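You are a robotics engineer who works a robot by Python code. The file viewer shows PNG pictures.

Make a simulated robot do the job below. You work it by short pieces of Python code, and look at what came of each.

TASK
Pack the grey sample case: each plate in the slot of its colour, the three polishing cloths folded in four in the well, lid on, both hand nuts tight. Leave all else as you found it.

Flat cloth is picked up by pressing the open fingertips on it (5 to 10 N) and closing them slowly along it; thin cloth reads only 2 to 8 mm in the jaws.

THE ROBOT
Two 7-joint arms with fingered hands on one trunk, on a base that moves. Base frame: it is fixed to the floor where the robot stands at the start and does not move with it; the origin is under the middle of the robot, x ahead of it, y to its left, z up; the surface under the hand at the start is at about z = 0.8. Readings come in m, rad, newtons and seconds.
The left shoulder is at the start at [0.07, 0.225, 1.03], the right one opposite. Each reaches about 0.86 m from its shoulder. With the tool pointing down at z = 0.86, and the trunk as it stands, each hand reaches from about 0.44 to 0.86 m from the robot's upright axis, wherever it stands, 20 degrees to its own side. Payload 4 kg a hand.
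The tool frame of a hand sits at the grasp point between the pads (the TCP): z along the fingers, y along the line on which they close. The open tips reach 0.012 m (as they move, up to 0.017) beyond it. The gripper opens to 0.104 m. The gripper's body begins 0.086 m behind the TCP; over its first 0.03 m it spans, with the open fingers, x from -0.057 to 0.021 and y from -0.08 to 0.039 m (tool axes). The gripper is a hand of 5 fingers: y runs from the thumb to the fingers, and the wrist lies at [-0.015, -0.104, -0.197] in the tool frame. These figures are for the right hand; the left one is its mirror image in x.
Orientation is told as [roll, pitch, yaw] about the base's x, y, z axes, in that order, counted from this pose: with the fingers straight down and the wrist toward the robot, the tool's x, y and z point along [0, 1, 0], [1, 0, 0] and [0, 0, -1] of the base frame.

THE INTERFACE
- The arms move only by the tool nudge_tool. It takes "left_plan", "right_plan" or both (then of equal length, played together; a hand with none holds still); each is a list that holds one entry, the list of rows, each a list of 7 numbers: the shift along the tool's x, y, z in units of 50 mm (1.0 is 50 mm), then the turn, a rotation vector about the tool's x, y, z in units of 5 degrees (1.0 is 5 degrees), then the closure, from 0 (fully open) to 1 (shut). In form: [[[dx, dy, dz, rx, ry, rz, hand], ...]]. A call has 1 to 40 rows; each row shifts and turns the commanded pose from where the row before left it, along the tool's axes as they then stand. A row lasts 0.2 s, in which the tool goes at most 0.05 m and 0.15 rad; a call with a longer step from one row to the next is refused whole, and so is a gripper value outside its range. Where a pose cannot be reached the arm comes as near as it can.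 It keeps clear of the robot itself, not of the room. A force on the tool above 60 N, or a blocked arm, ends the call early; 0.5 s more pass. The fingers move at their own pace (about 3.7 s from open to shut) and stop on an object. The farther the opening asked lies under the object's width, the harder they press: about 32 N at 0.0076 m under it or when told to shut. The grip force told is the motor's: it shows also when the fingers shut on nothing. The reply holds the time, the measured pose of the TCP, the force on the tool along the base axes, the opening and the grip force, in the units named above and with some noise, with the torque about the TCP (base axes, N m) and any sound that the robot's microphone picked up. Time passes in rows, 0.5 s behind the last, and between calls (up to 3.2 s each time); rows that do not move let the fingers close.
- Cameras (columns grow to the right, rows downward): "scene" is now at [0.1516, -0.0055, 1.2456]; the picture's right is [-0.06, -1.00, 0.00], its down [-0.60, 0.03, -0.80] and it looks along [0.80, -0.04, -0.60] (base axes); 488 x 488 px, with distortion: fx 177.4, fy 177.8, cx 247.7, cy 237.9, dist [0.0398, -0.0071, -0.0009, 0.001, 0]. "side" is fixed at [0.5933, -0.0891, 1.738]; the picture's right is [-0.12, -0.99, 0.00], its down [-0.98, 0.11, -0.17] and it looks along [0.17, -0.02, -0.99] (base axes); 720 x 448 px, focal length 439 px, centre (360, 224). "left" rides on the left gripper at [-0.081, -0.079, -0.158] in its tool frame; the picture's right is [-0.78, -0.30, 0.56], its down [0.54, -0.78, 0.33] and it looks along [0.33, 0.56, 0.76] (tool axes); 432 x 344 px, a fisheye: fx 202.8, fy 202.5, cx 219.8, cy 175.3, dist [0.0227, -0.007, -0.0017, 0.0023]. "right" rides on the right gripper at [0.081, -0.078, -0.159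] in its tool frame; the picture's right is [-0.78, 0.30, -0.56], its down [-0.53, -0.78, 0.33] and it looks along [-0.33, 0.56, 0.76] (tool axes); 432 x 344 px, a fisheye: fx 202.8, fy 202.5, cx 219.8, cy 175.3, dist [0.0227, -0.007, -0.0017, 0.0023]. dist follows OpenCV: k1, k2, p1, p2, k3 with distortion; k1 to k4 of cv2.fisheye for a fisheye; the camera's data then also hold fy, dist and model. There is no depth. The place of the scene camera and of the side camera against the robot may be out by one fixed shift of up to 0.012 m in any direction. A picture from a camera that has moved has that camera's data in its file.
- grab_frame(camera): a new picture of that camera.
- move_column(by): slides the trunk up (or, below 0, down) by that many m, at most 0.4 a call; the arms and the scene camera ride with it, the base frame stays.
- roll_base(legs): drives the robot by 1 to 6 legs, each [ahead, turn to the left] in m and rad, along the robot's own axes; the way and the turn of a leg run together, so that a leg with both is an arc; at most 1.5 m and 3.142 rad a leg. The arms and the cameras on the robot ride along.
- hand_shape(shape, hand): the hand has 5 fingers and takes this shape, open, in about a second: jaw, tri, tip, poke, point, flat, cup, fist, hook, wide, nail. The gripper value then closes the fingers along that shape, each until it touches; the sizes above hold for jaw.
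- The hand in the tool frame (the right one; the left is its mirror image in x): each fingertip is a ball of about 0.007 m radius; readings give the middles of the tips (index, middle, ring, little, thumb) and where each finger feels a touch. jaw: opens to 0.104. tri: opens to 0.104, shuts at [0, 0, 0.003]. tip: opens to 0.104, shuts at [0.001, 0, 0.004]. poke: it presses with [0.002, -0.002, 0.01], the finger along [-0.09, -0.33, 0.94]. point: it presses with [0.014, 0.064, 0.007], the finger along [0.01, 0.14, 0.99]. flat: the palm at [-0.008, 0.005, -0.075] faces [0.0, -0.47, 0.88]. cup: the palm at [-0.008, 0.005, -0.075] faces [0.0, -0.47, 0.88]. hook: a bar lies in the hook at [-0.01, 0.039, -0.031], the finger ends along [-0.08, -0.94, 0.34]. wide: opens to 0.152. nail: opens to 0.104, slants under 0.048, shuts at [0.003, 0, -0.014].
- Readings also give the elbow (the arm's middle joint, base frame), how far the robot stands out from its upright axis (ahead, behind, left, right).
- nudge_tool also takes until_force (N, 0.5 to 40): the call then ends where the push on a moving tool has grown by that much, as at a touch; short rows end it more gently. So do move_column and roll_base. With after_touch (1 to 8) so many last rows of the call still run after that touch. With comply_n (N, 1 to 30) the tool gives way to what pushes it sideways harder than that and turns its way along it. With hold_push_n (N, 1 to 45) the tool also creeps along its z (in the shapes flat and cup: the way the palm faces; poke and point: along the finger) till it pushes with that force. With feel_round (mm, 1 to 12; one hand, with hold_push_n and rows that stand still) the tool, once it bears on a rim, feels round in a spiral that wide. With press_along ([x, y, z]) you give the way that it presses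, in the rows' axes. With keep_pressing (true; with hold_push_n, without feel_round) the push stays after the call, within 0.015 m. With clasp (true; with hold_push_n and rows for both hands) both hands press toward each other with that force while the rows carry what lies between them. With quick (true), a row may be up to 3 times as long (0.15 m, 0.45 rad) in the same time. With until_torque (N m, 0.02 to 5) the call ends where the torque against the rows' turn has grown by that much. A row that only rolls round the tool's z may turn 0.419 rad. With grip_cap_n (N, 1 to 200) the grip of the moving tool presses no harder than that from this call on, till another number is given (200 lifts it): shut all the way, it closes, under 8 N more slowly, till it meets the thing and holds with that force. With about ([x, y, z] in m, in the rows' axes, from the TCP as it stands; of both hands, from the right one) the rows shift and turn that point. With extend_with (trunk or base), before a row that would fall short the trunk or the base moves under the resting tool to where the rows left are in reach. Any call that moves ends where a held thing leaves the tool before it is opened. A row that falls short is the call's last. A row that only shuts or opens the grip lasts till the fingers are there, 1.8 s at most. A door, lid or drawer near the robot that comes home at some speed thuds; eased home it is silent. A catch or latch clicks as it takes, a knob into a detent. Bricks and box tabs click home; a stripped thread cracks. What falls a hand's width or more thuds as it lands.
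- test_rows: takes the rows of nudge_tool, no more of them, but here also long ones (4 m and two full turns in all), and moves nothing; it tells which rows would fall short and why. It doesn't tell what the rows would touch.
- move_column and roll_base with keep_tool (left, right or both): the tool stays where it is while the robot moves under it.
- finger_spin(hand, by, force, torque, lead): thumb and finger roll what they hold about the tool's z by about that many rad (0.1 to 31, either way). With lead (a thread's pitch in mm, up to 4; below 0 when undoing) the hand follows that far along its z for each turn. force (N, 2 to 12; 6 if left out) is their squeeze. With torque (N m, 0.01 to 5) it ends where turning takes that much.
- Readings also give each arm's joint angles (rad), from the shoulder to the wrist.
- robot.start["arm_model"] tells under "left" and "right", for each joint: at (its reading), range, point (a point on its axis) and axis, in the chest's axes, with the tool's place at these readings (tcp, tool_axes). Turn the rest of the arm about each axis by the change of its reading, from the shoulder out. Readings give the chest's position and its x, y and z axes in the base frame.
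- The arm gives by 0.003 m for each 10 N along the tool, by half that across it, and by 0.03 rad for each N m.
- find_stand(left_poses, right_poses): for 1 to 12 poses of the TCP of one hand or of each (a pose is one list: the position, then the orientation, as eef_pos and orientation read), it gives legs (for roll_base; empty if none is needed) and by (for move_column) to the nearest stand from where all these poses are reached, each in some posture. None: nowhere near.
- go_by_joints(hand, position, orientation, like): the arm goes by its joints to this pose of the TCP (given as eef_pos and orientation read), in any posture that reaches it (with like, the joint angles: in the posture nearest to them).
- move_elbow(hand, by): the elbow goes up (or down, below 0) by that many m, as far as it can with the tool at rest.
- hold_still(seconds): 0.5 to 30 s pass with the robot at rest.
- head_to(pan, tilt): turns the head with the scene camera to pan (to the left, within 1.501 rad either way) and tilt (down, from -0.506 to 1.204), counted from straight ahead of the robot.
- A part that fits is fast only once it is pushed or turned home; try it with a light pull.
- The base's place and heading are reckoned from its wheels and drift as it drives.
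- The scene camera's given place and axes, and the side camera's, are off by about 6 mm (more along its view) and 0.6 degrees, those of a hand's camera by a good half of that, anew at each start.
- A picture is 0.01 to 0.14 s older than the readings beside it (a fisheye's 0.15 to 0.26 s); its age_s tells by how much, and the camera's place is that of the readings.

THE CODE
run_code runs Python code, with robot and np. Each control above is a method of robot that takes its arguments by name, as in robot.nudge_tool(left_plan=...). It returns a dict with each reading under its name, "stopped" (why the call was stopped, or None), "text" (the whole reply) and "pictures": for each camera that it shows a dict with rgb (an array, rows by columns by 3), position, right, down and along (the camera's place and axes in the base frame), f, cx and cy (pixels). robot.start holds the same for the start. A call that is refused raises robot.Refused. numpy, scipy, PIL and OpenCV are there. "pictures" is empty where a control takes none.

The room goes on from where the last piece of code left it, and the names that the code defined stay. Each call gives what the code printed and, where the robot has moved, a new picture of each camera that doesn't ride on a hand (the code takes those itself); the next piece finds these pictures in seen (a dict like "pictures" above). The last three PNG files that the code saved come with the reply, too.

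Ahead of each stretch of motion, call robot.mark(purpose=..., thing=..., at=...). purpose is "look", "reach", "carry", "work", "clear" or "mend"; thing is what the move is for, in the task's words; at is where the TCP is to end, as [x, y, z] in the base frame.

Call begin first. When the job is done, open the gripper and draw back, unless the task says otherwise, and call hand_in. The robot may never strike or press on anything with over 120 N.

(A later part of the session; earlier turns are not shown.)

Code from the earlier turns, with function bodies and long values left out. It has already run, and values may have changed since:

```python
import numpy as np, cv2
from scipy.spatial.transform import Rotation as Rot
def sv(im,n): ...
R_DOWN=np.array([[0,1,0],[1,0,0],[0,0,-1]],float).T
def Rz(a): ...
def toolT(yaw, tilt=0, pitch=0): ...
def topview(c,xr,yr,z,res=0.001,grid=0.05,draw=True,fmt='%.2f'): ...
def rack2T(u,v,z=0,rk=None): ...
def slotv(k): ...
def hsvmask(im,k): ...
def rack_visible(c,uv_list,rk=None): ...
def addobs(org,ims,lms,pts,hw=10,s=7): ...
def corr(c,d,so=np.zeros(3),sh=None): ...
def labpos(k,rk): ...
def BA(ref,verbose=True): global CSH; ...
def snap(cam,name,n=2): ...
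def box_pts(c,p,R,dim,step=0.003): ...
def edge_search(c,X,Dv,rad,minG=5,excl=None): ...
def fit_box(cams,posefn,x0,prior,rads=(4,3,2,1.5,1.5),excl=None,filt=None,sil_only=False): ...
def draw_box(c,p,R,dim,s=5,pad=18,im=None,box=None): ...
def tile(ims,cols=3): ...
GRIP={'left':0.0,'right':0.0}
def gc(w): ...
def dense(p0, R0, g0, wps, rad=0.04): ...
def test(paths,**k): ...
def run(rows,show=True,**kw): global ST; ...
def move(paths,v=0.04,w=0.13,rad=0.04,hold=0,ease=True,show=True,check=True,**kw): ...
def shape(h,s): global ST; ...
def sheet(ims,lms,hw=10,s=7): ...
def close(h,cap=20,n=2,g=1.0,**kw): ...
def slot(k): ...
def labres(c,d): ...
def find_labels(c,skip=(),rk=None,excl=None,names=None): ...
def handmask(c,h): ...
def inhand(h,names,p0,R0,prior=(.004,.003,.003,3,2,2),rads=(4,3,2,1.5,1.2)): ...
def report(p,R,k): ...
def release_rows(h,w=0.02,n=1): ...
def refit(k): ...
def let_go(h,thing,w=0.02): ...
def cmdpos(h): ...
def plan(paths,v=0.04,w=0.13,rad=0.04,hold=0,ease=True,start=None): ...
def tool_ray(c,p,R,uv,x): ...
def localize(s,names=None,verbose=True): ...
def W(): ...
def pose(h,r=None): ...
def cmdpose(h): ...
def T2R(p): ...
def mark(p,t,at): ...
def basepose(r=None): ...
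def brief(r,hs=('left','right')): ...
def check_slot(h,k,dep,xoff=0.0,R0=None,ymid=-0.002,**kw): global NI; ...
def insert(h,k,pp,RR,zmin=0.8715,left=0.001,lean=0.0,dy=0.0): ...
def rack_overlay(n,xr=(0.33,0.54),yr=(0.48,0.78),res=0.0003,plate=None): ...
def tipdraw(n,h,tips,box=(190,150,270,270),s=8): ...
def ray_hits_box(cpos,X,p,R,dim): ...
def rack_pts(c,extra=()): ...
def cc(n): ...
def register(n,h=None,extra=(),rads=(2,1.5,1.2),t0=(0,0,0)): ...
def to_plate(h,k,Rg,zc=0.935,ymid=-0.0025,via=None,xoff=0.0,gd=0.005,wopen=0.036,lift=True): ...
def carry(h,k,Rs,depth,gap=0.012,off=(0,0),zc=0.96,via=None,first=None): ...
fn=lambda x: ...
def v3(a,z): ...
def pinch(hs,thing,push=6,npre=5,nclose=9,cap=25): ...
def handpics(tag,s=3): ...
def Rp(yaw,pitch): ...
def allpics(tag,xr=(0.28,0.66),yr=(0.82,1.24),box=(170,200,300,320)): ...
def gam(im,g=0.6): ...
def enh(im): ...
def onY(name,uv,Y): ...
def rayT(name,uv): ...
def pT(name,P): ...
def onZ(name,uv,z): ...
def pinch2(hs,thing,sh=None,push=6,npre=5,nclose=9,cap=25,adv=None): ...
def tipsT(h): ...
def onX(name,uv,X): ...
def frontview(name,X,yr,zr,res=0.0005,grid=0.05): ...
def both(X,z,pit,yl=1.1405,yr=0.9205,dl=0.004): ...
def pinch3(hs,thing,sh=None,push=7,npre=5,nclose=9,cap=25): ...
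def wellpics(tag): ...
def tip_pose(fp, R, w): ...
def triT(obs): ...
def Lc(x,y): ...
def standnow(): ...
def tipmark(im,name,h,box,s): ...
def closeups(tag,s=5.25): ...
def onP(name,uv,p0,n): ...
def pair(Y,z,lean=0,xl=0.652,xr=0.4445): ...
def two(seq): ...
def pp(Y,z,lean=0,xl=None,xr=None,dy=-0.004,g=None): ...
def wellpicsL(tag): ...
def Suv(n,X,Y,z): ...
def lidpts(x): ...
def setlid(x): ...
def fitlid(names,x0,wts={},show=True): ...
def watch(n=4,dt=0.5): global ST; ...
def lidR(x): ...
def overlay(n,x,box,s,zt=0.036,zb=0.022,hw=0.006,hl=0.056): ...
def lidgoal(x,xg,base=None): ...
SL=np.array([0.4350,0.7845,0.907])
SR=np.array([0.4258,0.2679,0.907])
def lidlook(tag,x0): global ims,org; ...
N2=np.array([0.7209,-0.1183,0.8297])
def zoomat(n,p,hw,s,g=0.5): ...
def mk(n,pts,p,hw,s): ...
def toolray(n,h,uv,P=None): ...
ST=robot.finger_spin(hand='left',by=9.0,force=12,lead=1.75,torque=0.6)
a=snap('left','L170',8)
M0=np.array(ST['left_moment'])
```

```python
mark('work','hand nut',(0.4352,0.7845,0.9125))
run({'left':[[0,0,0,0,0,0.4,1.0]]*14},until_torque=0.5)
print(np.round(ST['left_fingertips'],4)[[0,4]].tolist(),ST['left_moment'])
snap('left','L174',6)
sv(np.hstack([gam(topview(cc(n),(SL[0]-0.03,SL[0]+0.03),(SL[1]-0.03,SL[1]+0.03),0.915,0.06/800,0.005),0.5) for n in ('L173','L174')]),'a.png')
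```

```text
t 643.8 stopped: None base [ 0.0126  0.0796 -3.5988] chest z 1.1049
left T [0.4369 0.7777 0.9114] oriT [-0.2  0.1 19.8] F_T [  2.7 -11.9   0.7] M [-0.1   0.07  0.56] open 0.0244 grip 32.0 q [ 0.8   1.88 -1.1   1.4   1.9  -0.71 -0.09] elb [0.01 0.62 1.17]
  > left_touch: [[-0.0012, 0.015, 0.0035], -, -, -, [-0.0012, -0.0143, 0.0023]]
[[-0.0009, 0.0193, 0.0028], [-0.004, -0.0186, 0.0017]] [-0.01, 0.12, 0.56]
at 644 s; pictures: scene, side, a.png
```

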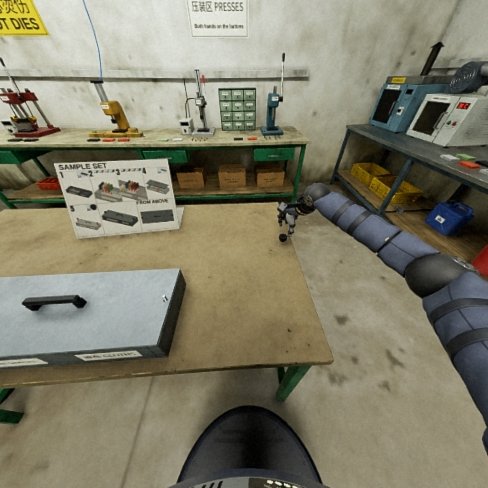

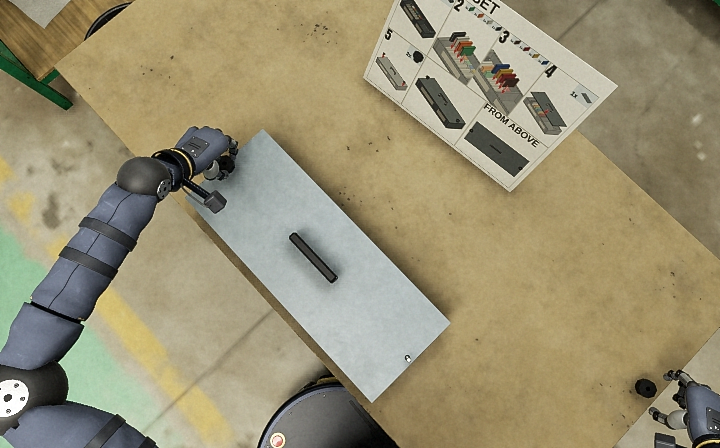

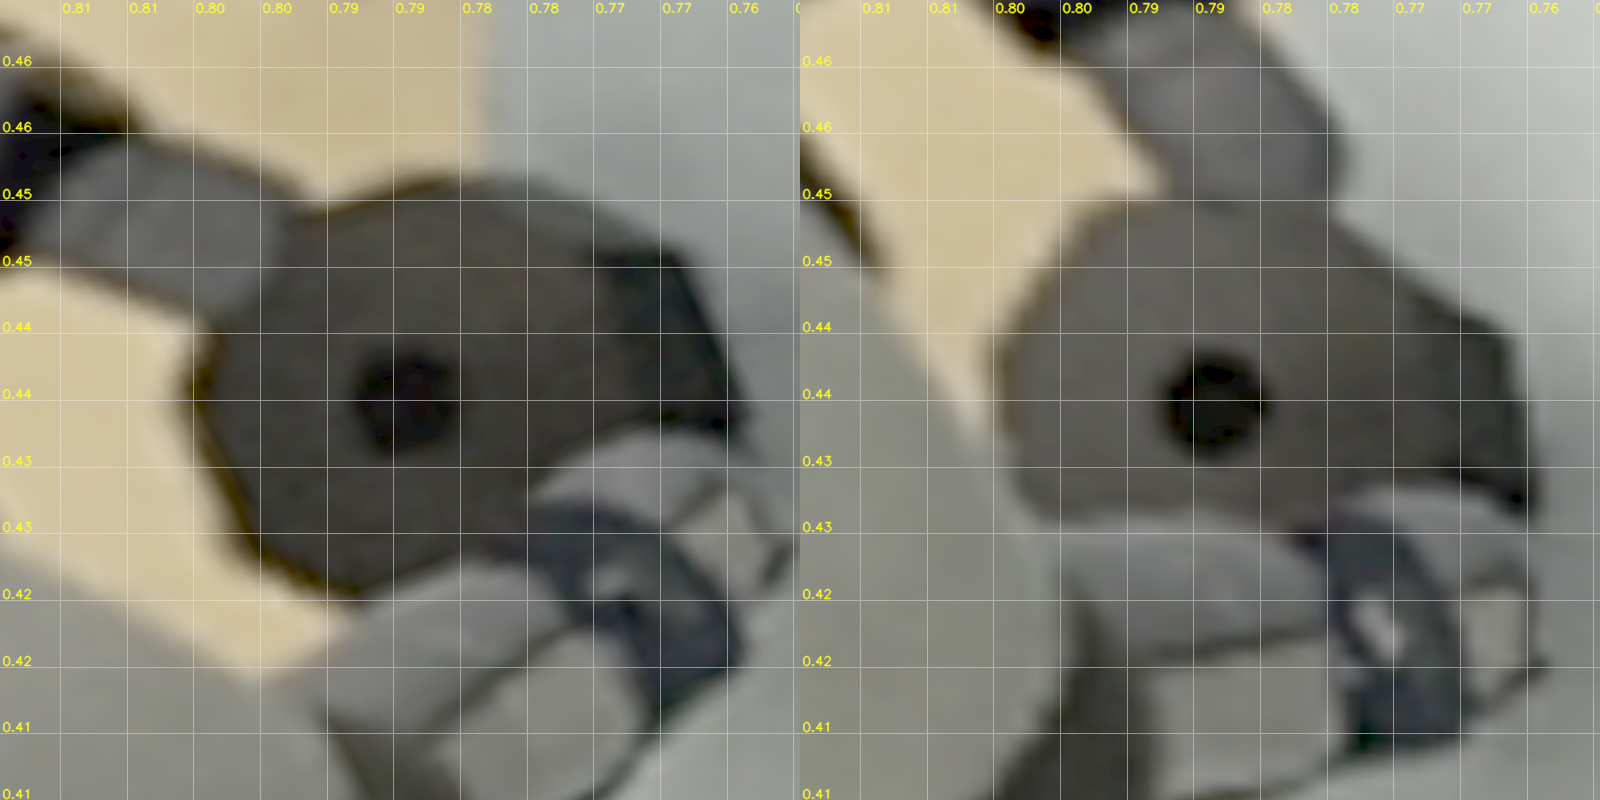

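```python
mark('work','hand nut',(0.4352,0.7845,0.9125))
run({'left':[[0,0,0,0,0,0,gc(0.045)]]})
move({'left':[((0.4350,0.7845,0.9125),toolT(14),None)]},v=0.005,w=0.05,hold=1)
snap('left','L175',8); snap('side','S175',8)
sv(np.hstack([gam(topview(cc(n),(SL[0]-0.03,SL[0]+0.03),(SL[1]-0.03,SL[1]+0.03),0.915,0.06/800,0.005),0.5) for n in ('L175','S175')]),'a.png')
print(np.round(ST['left_fingertips'],4)[[0,4]].tolist(),ST['left_moment'])
```

```text
t 646.6 stopped: None base [ 0.0126  0.0795 -3.5988] chest z 1.1049
left T [0.4382 0.7757 0.9102] oriT [-0.4 -0.1 20.2] F_T [-0.4  0.8  1.6] M [-0.06 -0.12  0.  ] open 0.0449 grip 0.1 q [ 0.79  1.89 -1.09  1.41  1.88 -0.7  -0.06] elb [0.01 0.62 1.17]
  > left_mean force: [-5.52, -0.22, 1.68]
  > right_mean force: [1.54, -0.09, -0.39]
t 647.7 stopped: None base [ 0.0126  0.0795 -3.5988] chest z 1.1049
left T [0.4359 0.7843 0.9118] oriT [ 0.1  0.1 14.2] F_T [0.4 0.6 1.6] M [-0.09  0.11  0.04] open 0.0449 grip 0.1 q [ 0.86  1.86 -1.12  1.33  1.99 -0.76 -0.28] elb [0.02 0.62 1.16]
[[-0.0002, 0.0306, 0.0036], [0.0004, -0.031, 0.003]] [0.03, 0.14, 0.04]
at 648 s; pictures: scene, side, a.png
```

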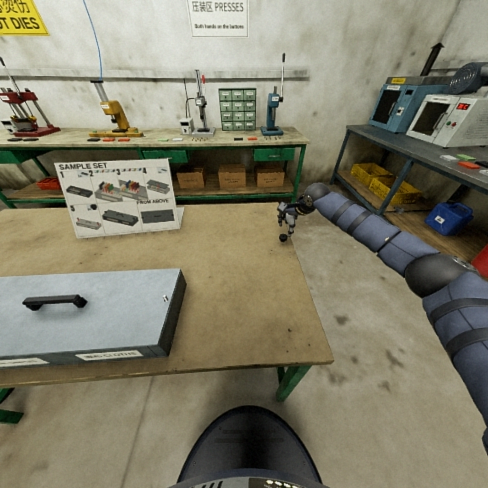

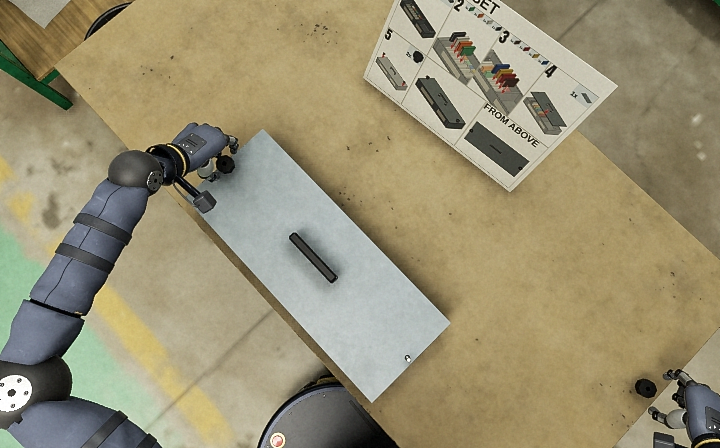

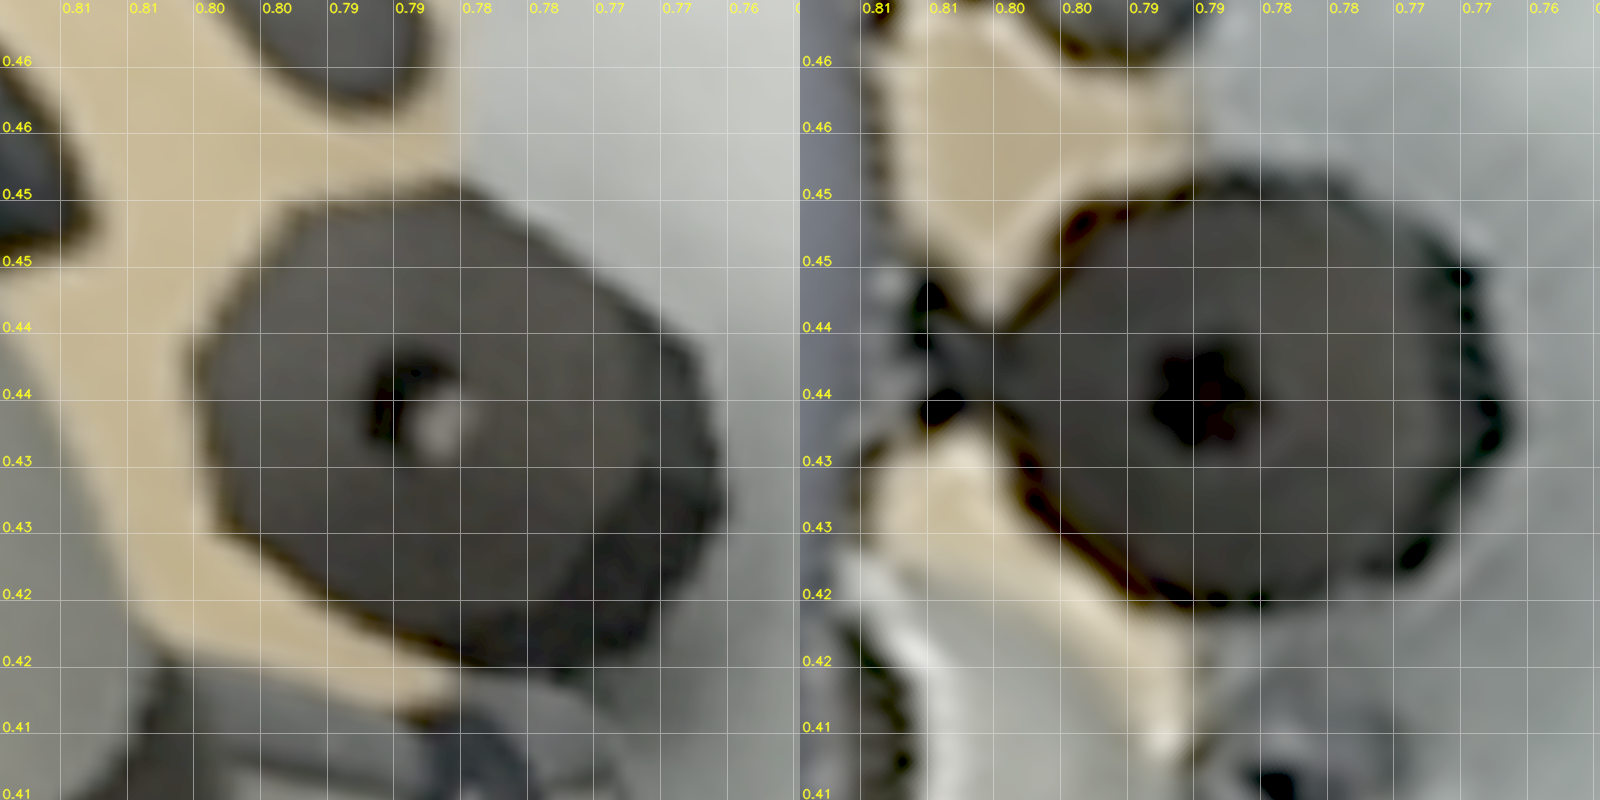

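```python
mark('work','hand nut',(0.4352,0.7845,0.9125))
close('left',200,n=1)
run({'left':[[0,0,0,0,0,0.8,1.0]]*6+[[0,0,0,0,0,0.4,1.0]]*4},until_torque=1.1)
print(np.round(ST['left_fingertips'],4)[[0,4]].tolist(),ST['left_moment'])
snap('left','L176',6); snap('side','S176',6)
sv(np.hstack([gam(topview(cc(n),(SL[0]-0.03,SL[0]+0.03),(SL[1]-0.03,SL[1]+0.03),0.915,0.06/800,0.005),0.5) for n in ('L176','S176')]),'a.png')
```

```text
t 649.9 stopped: None base [ 0.0126  0.0795 -3.5988] chest z 1.1049
left T [0.4358 0.7839 0.9114] oriT [ 0.   0.1 14. ] F_T [ 0.2 -1.9  1.9] M [-0.12  0.01 -0.02] open 0.0207 grip 31.9 q [ 0.86  1.86 -1.13  1.33  1.99 -0.76 -0.29] elb [0.02 0.62 1.16]
  > left_mean force: [0.06, 0.01, 1.86]
  > left_touch: [[-0.0001, 0.015, 0.0036], -, -, -, [-0.0002, -0.0179, 0.0026]]
  > right_mean force: [3.07, -0.07, -0.62]
t 653.2 stopped: None base [ 0.0126  0.0795 -3.5988] chest z 1.1048
left T [0.4349 0.787  0.9113] oriT [  0.2  -0.3 -16.9] F_T [-2.1  2.2  2.3] M [ 0.17 -0.09  0.81] open 0.0221 grip 32.0 q [ 1.02  1.7  -1.14  0.99  2.25 -1.15 -1.07] elb [0.05 0.63 1.12]
  > left_touch: [[-0.0017, 0.0184, 0.0045], -, -, -, [-0.0095, -0.0153, 0.0023]]
[[0.0013, 0.0211, 0.0042], [-0.0114, -0.0186, 0.0017]] [0.04, -0.19, 0.81]
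at 653 s; pictures: scene, side, a.png
```

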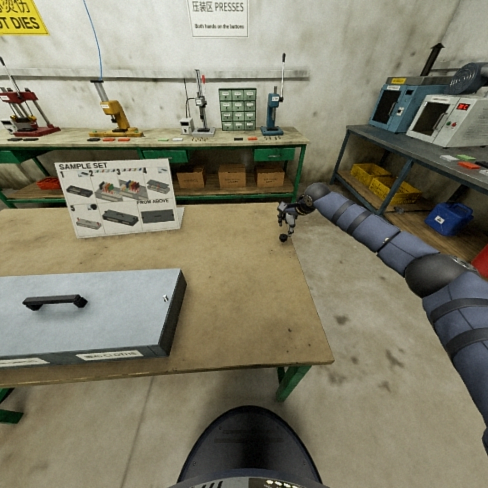

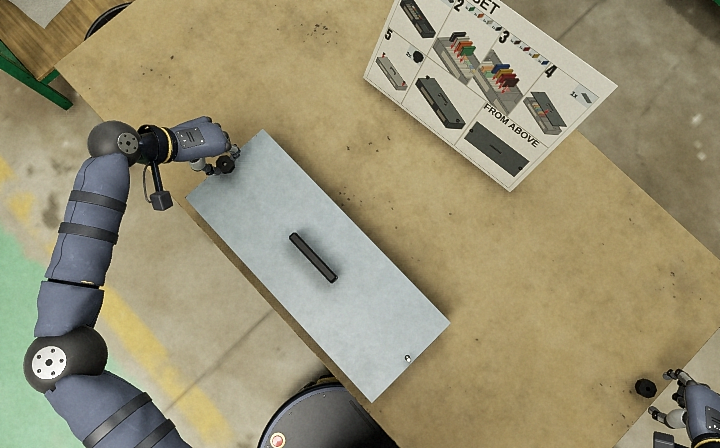

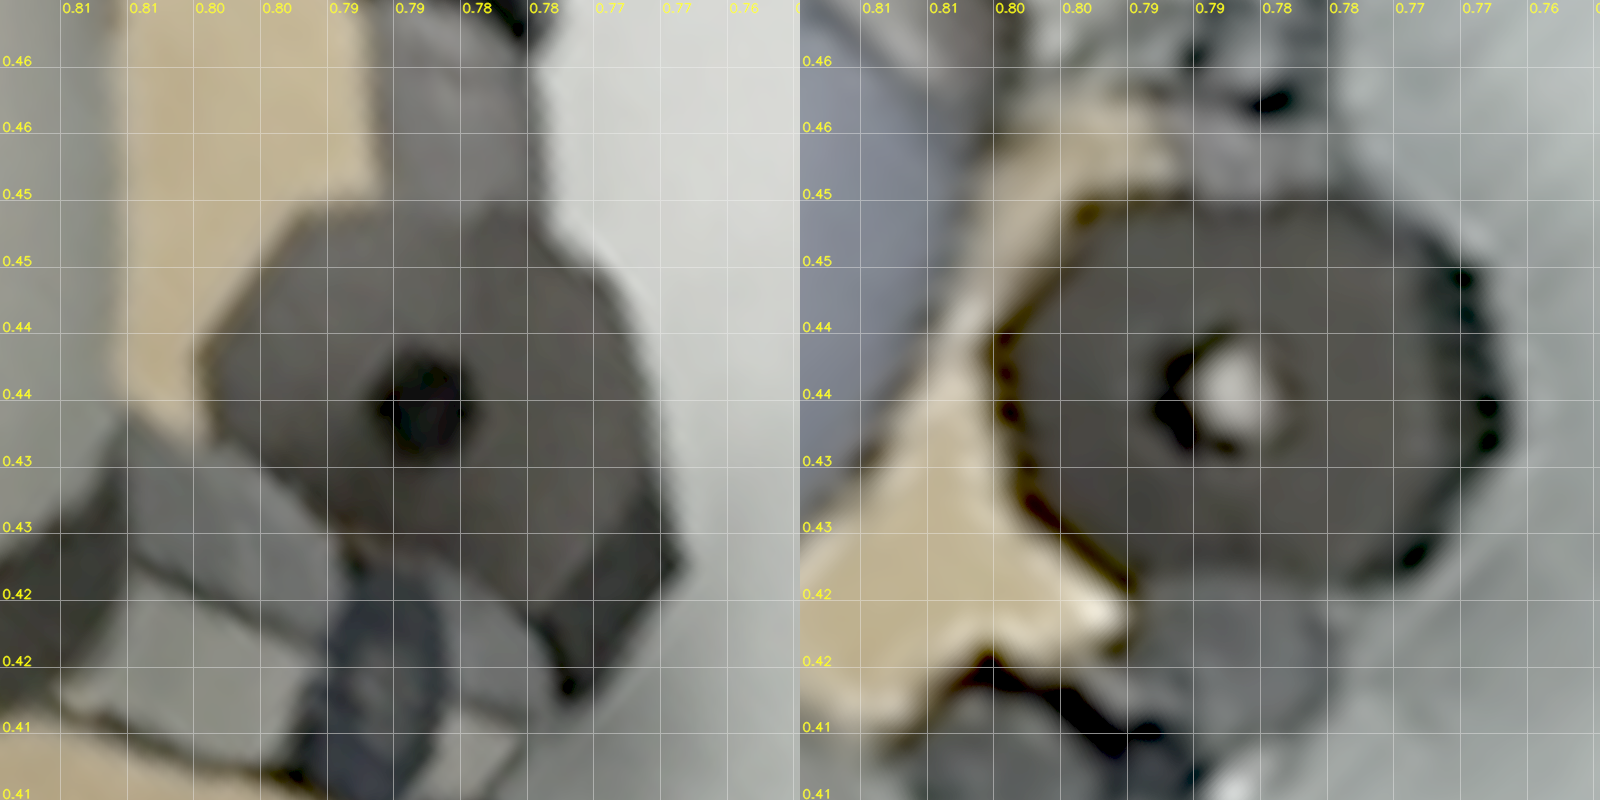

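```python
mark('clear','hand nut',(0.40,0.70,1.0))
move({'left':[((0.4352,0.7845,0.9125),toolT(0),gc(0.047))]},v=0.005,w=0.06,hold=2)
mark('reach','hand nut',(0.7208,-0.1176,0.8275))
paths={'left':[((0.435,0.7845,0.95),toolT(5),gc(0.05)),((0.42,0.72,1.0),toolT(20),gc(0.06))],
       'right':[((0.7208,-0.1176,0.85),toolT(15),gc(0.048)),((0.7208,-0.1176,0.8275),toolT(15),gc(0.044))]}
move(paths,v=0.025)
close('right',14,n=1)
print(np.round(ST['right_fingertips'],4)[[0,4]].tolist())
b=snap('right','R177',8)
sv(np.hstack([zoomat('R177',pose('right')[0],50,8)[0],gam(topview(b,(N2[0]-0.03,N2[0]+0.03),(N2[1]-0.03,N2[1]+0.03),0.831,0.06/800,0.005),0.5)]),'a.png')
```

```text
t 655.5 stopped: None base [ 0.0126  0.0795 -3.5988] chest z 1.1049
left T [0.4349 0.7848 0.9134] oriT [-0.1  0.2 -0.2] F_T [-0.1  0.2  0.2] M [-0.09 -0.1   0.1 ] open 0.0473 grip 0.0 q [ 0.96  1.8  -1.15  1.19  2.15 -0.92 -0.68] elb [0.03 0.63 1.14]
  > left_mean force: [0.03, 0.14, 0.09]
  > right_mean force: [2.28, -0.78, -0.82]
t 657.3 stopped: None base [ 0.0126  0.0795 -3.5988] chest z 1.1049
left T [0.4204 0.7196 1.0003] oriT [-0.1 -0.1 20. ] F_T [0.6 0.1 1.3] M [-0.15  0.22  0.09] open 0.0601 grip 0.2 q [ 0.8   2.07 -0.91  1.65  1.83 -0.85  0.13] elb [-0.03  0.6   1.21]
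right T [ 0.7212 -0.1181  0.8277] oriT [-0.2  0.  14.7] F_T [1.4 1.1 1.1] M [-0.04  0.    0.01] open 0.0454 grip 0.0 q [ 1.23  0.47 -1.19  1.14  1.01 -1.02  0.32] elb [ 0.31 -0.3   1.01]
t 658.8 stopped: None base [ 0.0126  0.0795 -3.5988] chest z 1.1049
right T [ 0.7211 -0.1179  0.8279] oriT [-0.2  0.  14.9] F_T [1.3 1.2 1.1] M [-0.06  0.01  0.01] open 0.0283 grip 14.0 q [ 1.23  0.47 -1.19  1.14  1.01 -1.02  0.32] elb [ 0.31 -0.3   1.01]
  > left_mean force: [0.35, -0.35, 1.32]
  > right_mean force: [1.69, -0.33, 1.23]
  > right_touch: [[0.0002, 0.0157, 0.0038], -, -, -, [0.0004, -0.017, 0.004]]
[[0.0003, 0.0205, 0.0036], [-0.0006, -0.0233, 0.0032]]
at 659 s; pictures: scene, side, a.png
```

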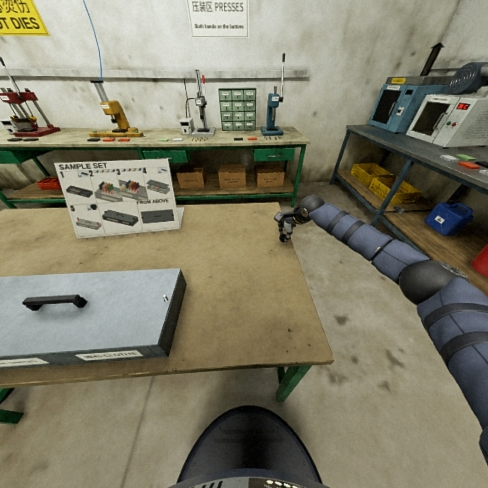

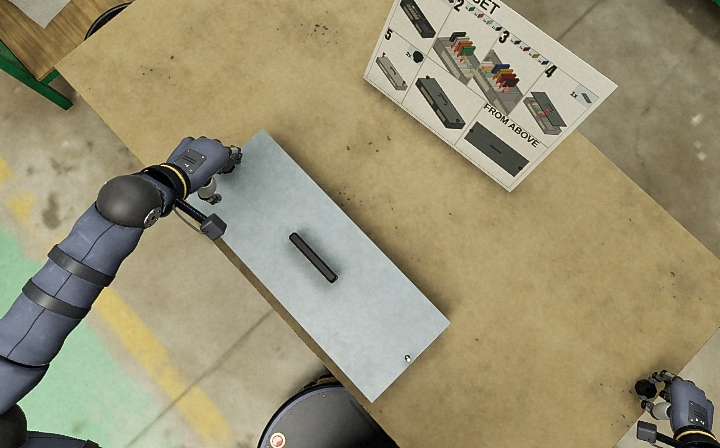

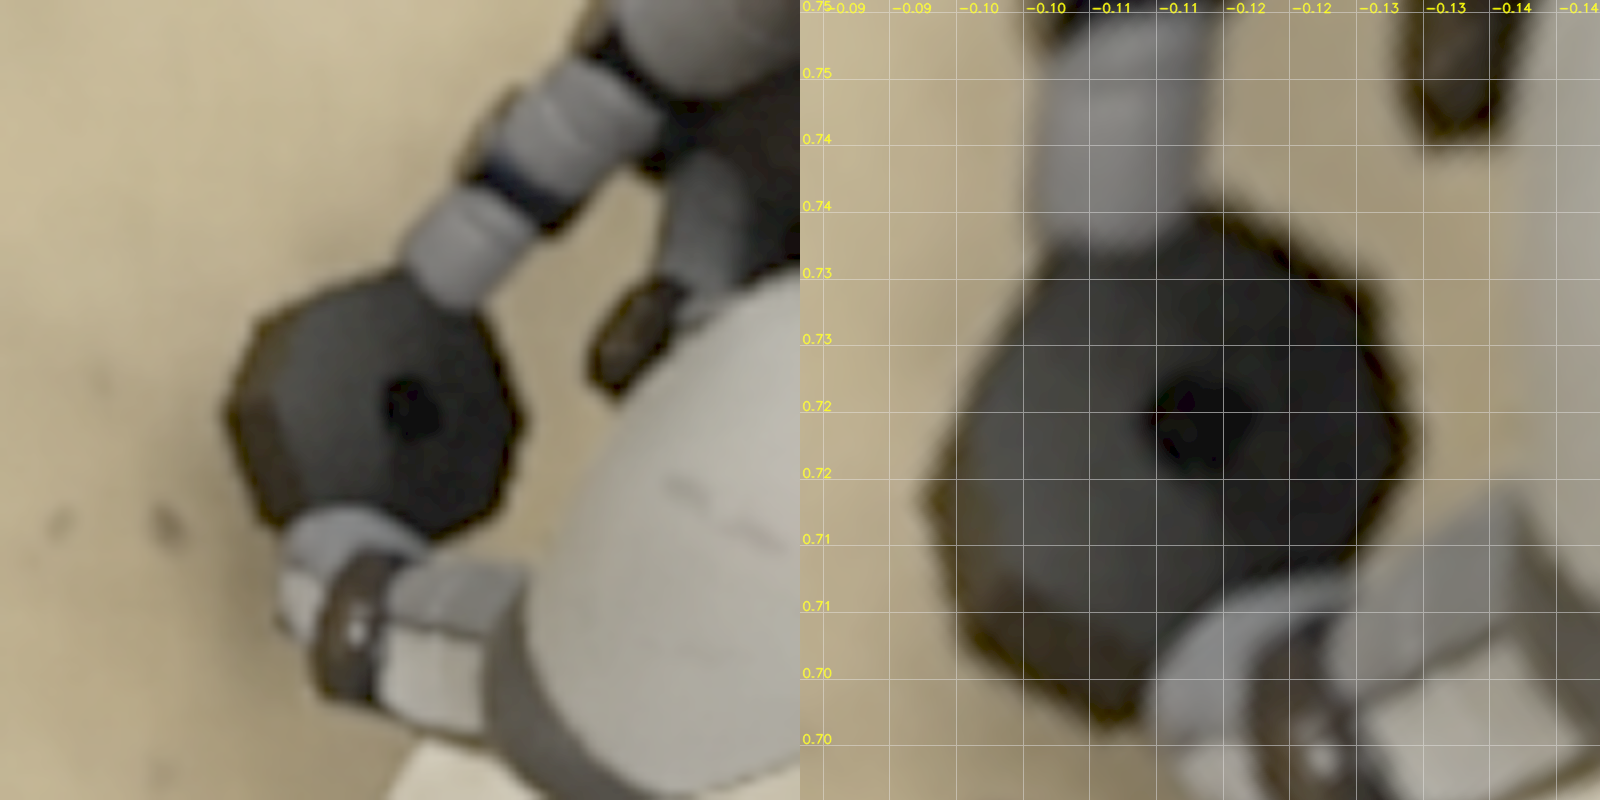

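```python
YR=100; off=toolT(YR)@np.array([0,0.0012,0]); pR=np.array([SR[0],SR[1],0.955])+off
mark('carry','hand nut',pR)
move({'right':[((0.721,-0.118,0.87),toolT(15),None),((0.62,0.03,0.955),toolT(45),None),(pR+[0.005,-0.01,0.022],toolT(YR),None),(pR,toolT(YR),None)]},v=0.04,hold=2)
b=snap('right','R178',8); snap('side','S178',6); snap('scene','C178',6)
pr=pose('right')[0]; ax=[SR,(SR[0],SR[1],0.888),(SR[0],SR[1],pr[2]+0.003),(SR[0],SR[1],pr[2]-0.024)]
sv(np.hstack([mk('R178',ax,(SR[0],SR[1],0.94),40,8),mk('C178',ax,(SR[0],SR[1],0.93),20,16),mk('S178',ax,(SR[0],SR[1],0.93),20,16)]),'a.png')
print([l for l in ST['text'].split('\n') if 'allow' in l])
```

```text
t 662.6 stopped: None base [ 0.0126  0.0795 -3.5988] chest z 1.1086
right T [0.4251 0.2693 0.9554] oriT [ 0.1 -0.1 99.8] F_T [ 2.4  2.3 -0.6] M [-0.12  0.25  0.17] open 0.0283 grip 13.9 q [ 1.48 -0.06 -1.33  1.46  1.65 -1.18 -0.32] elb [ 0.35 -0.13  1.08]
  > left_mean force: [0.53, 0.05, 1.52]
  > right_mean force: [3.07, -0.6, -0.45]
  > right_touch: [[0.0001, 0.0165, 0.0041], -, -, -, [0.0, -0.017, 0.003]]
["right joints allow a turn about the tool's z of: [1.92, -0.873]"]
at 663 s; pictures: scene, side, a.png
```

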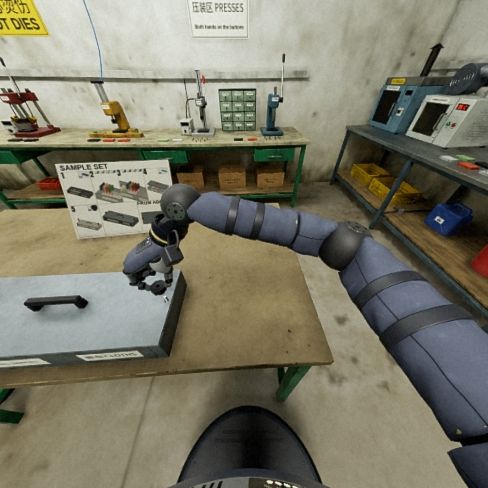

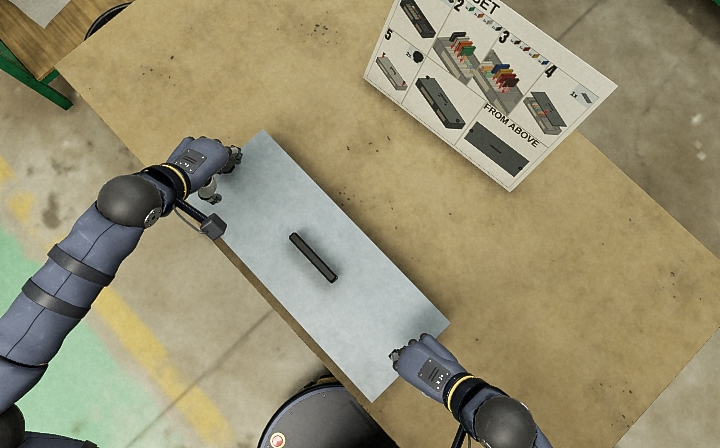

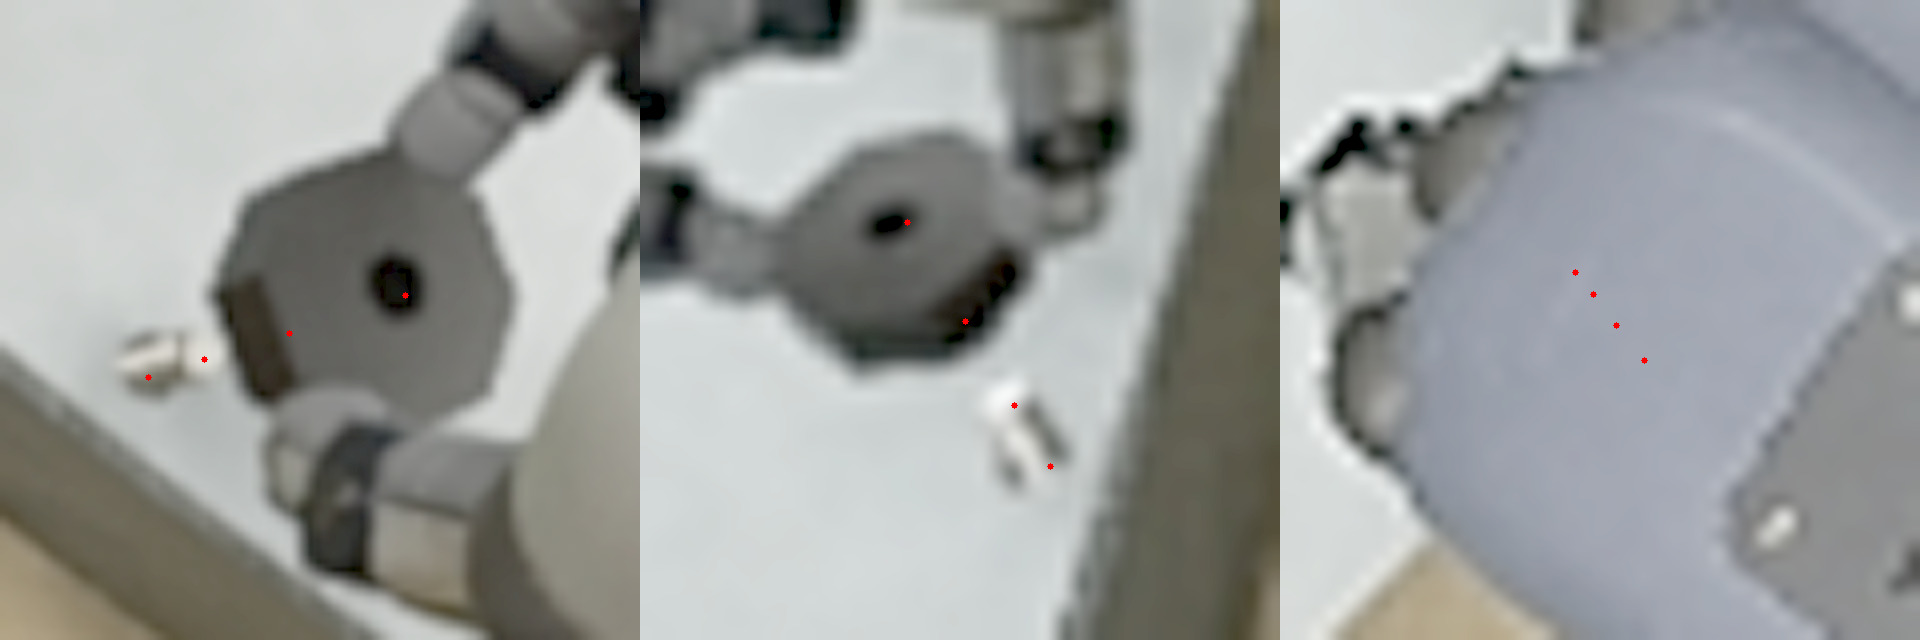

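```python
pc,Rc=cmdpose('right')
mark('carry','hand nut',(SR[0],SR[1],0.917))
move({'right':[((SR[0],SR[1]+0.0005,0.935),Rc,None)]},v=0.008)
mark('work','hand nut',(SR[0],SR[1],0.917))
run({'right':[[0,0,0,0,0,0,1.0]]*3+[[0,0,0,0,0,0.7,1.0]]*10+[[0,0,0,0,0,0,1.0]]*3},hold_push_n=5)
b=snap('right','R179',8); snap('scene','C179',6)
pr=pose('right')[0]; ax=[SR,(SR[0],SR[1],0.888),(SR[0],SR[1],pr[2]+0.003)]
sv(np.hstack([mk('R179',ax,(SR[0],SR[1],0.915),40,10),mk('C179',ax,(SR[0],SR[1],0.91),20,20)]),'a.png')
```

```text
t 664.1 stopped: None base [ 0.0126  0.0795 -3.5988] chest z 1.104
right T [0.426  0.268  0.9351] oriT [ 0.1 -0.1 99.8] F_T [0.1 0.6 0.8] M [ 0.05 -0.25 -0.17] open 0.0283 grip 14.0 q [ 1.58 -0.04 -1.49  1.46  1.78 -1.03 -0.35] elb [ 0.36 -0.13  1.11]
  > right_touch: [[0.0004, 0.0159, 0.0043], -, -, -, [-0.0017, -0.0165, 0.0036]]
t 667.4 stopped: None base [ 0.0126  0.0795 -3.5988] chest z 1.1041
right T [0.4253 0.2687 0.9161] oriT [ 0.  -0.2 65.2] F_T [-0.3 -0.1  4.2] M [-0.1  -0.05  0.11] open 0.029 grip 13.9 q [ 1.68 -0.02 -1.64  1.69  1.3  -0.93  0.64] elb [ 0.35 -0.14  1.14]
  > left_mean force: [0.07, 0.76, -0.14]
  > right_mean force: [0.37, 0.22, 3.88]
  > right_touch: [[0.0002, 0.016, 0.0037], -, -, -, [-0.0009, -0.0167, 0.0014]]
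at 667 s; pictures: scene, side, a.png
```

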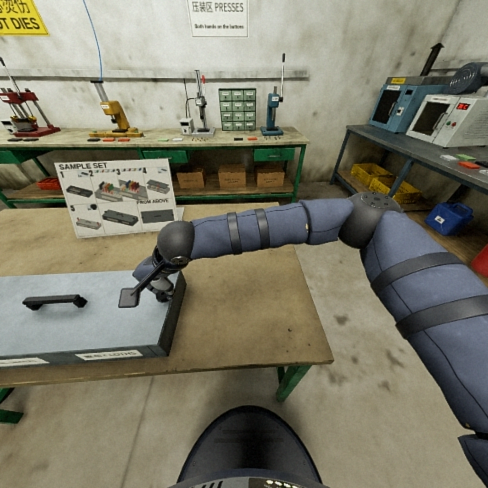

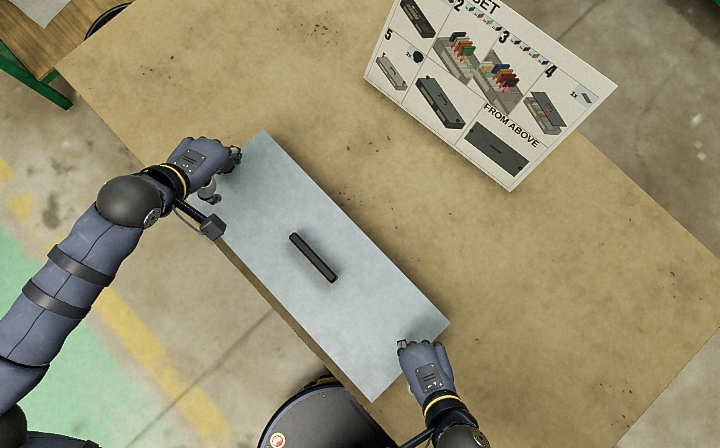

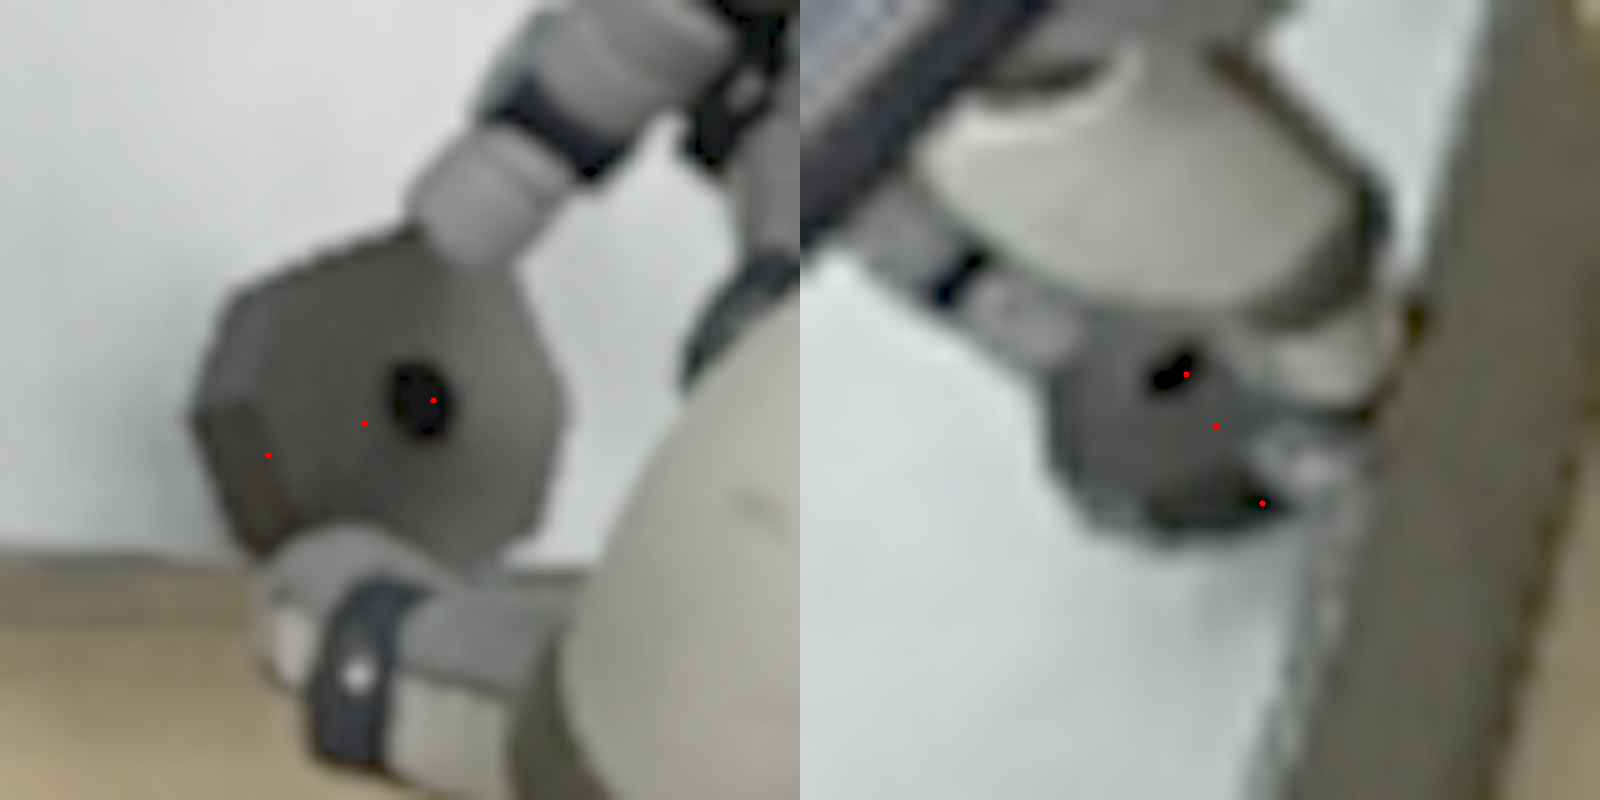

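```python
mark('work','hand nut',(SR[0],SR[1],0.911))
ST=robot.finger_spin(hand='right',by=28.0,force=10,lead=1.25,torque=0.15)
brief(ST,('right',))
b=snap('right','R180',8); snap('scene','C180',6)
ax=[(SR[0],SR[1],z) for z in (0.912,0.916,0.92,0.924)]
sv(np.hstack([mk('R180',ax,(SR[0],SR[1],0.915),40,10),mk('C180',ax,(SR[0],SR[1],0.91),20,20)]),'a.png')
```

```text
t 722.8 stopped: the twist at the wrist rose to the torque asked for base [ 0.0126  0.0795 -3.5988] chest z 1.1041
right T [0.426  0.2682 0.9095] oriT [ 0.   0.  65.2] F_T [ 1.2  1.  -1.8] M [ 0.05 -0.18 -0.02] open 0.0389 grip 0.1 q [ 1.67 -0.02 -1.65  1.69  1.28 -0.93  0.65] elb [ 0.35 -0.14  1.13]
  > fingers rolled: 19.967
  > strokes: 28
  > stopped: the twist at the wrist rose to the torque asked for
at 723 s; pictures: scene, side, a.png
```

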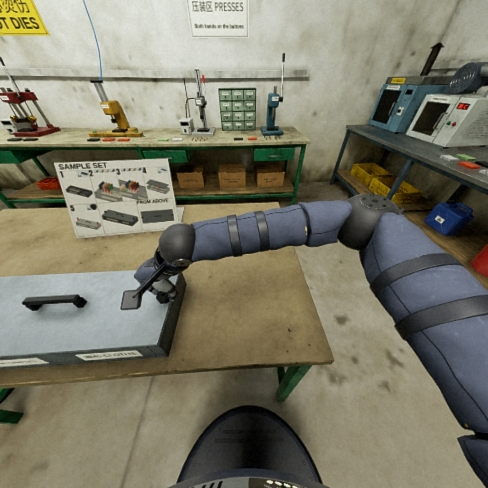

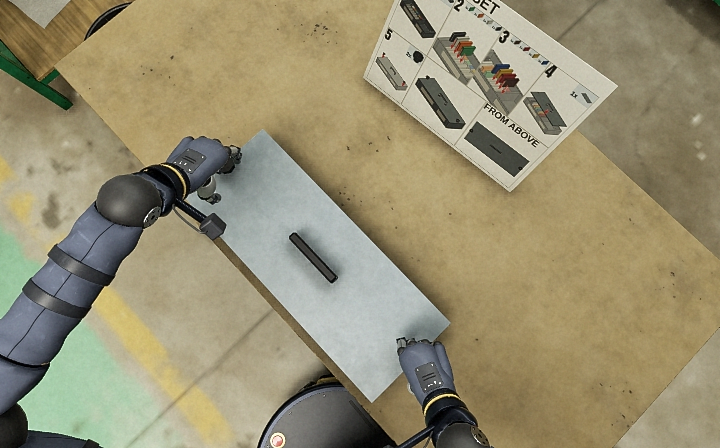

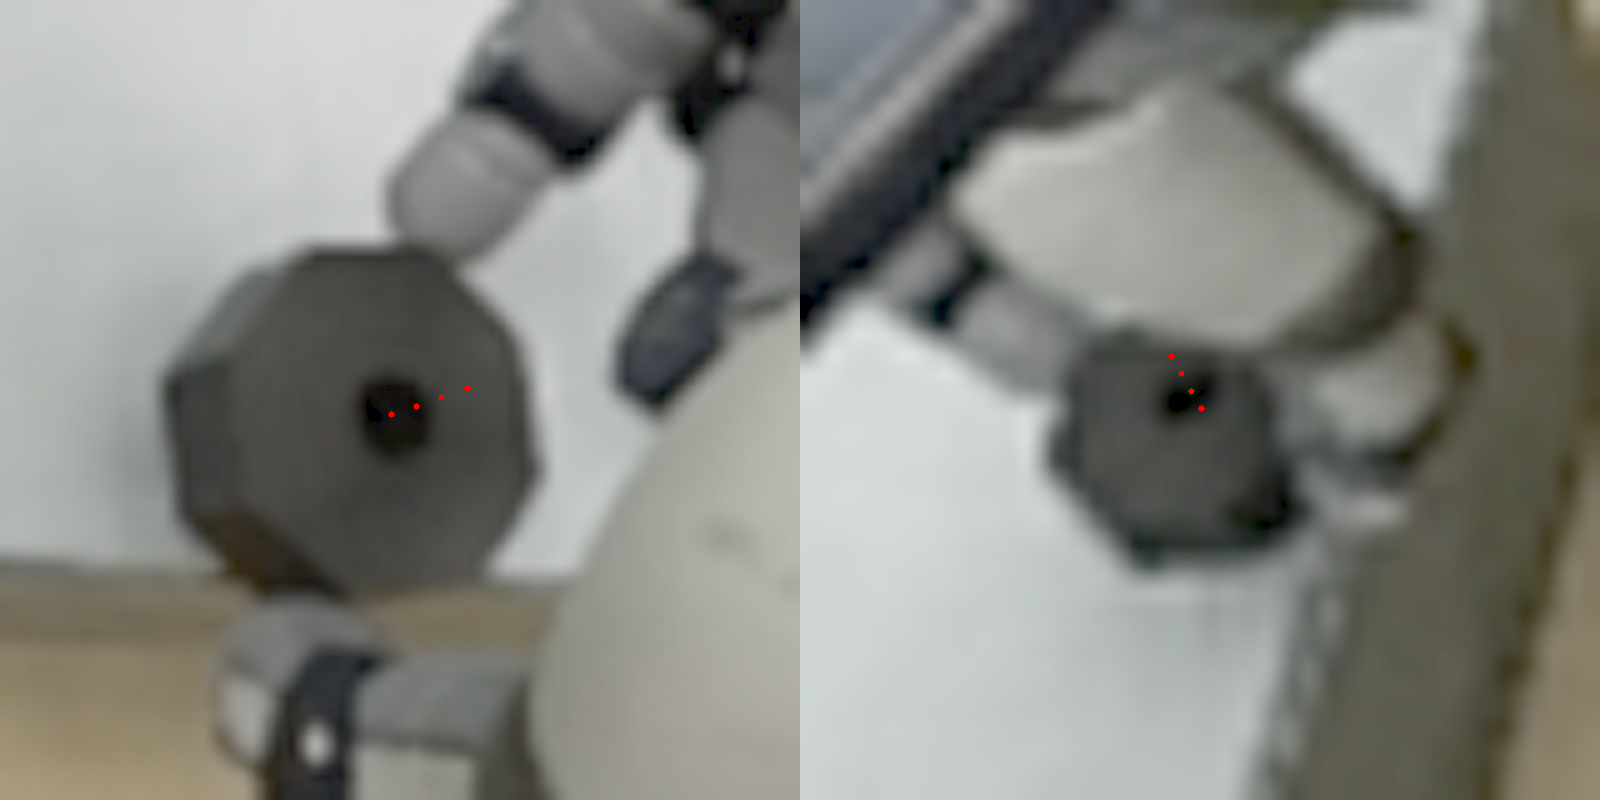

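```python
sv(gam(topview(cc('R180'),(SR[0]-0.03,SR[0]+0.03),(SR[1]-0.03,SR[1]+0.03),0.914,0.06/800,0.005),0.5),'a.png')
GRIP['right']=gc(0.039); pc,Rc=cmdpose('right'); print(pc,Rot.from_matrix(Rc@R_DOWN.T).as_euler('xyz',degrees=True))
print(test({'right':[((SR[0],SR[1],0.9115),toolT(125),gc(0.045))]}))
```

```text
[0.4252 0.2681 0.9097] [-0.0306 -0.0382 65.0184]
10 rows; every row is in reach
True
at 723 s; pictures: scene, side, a.png
```

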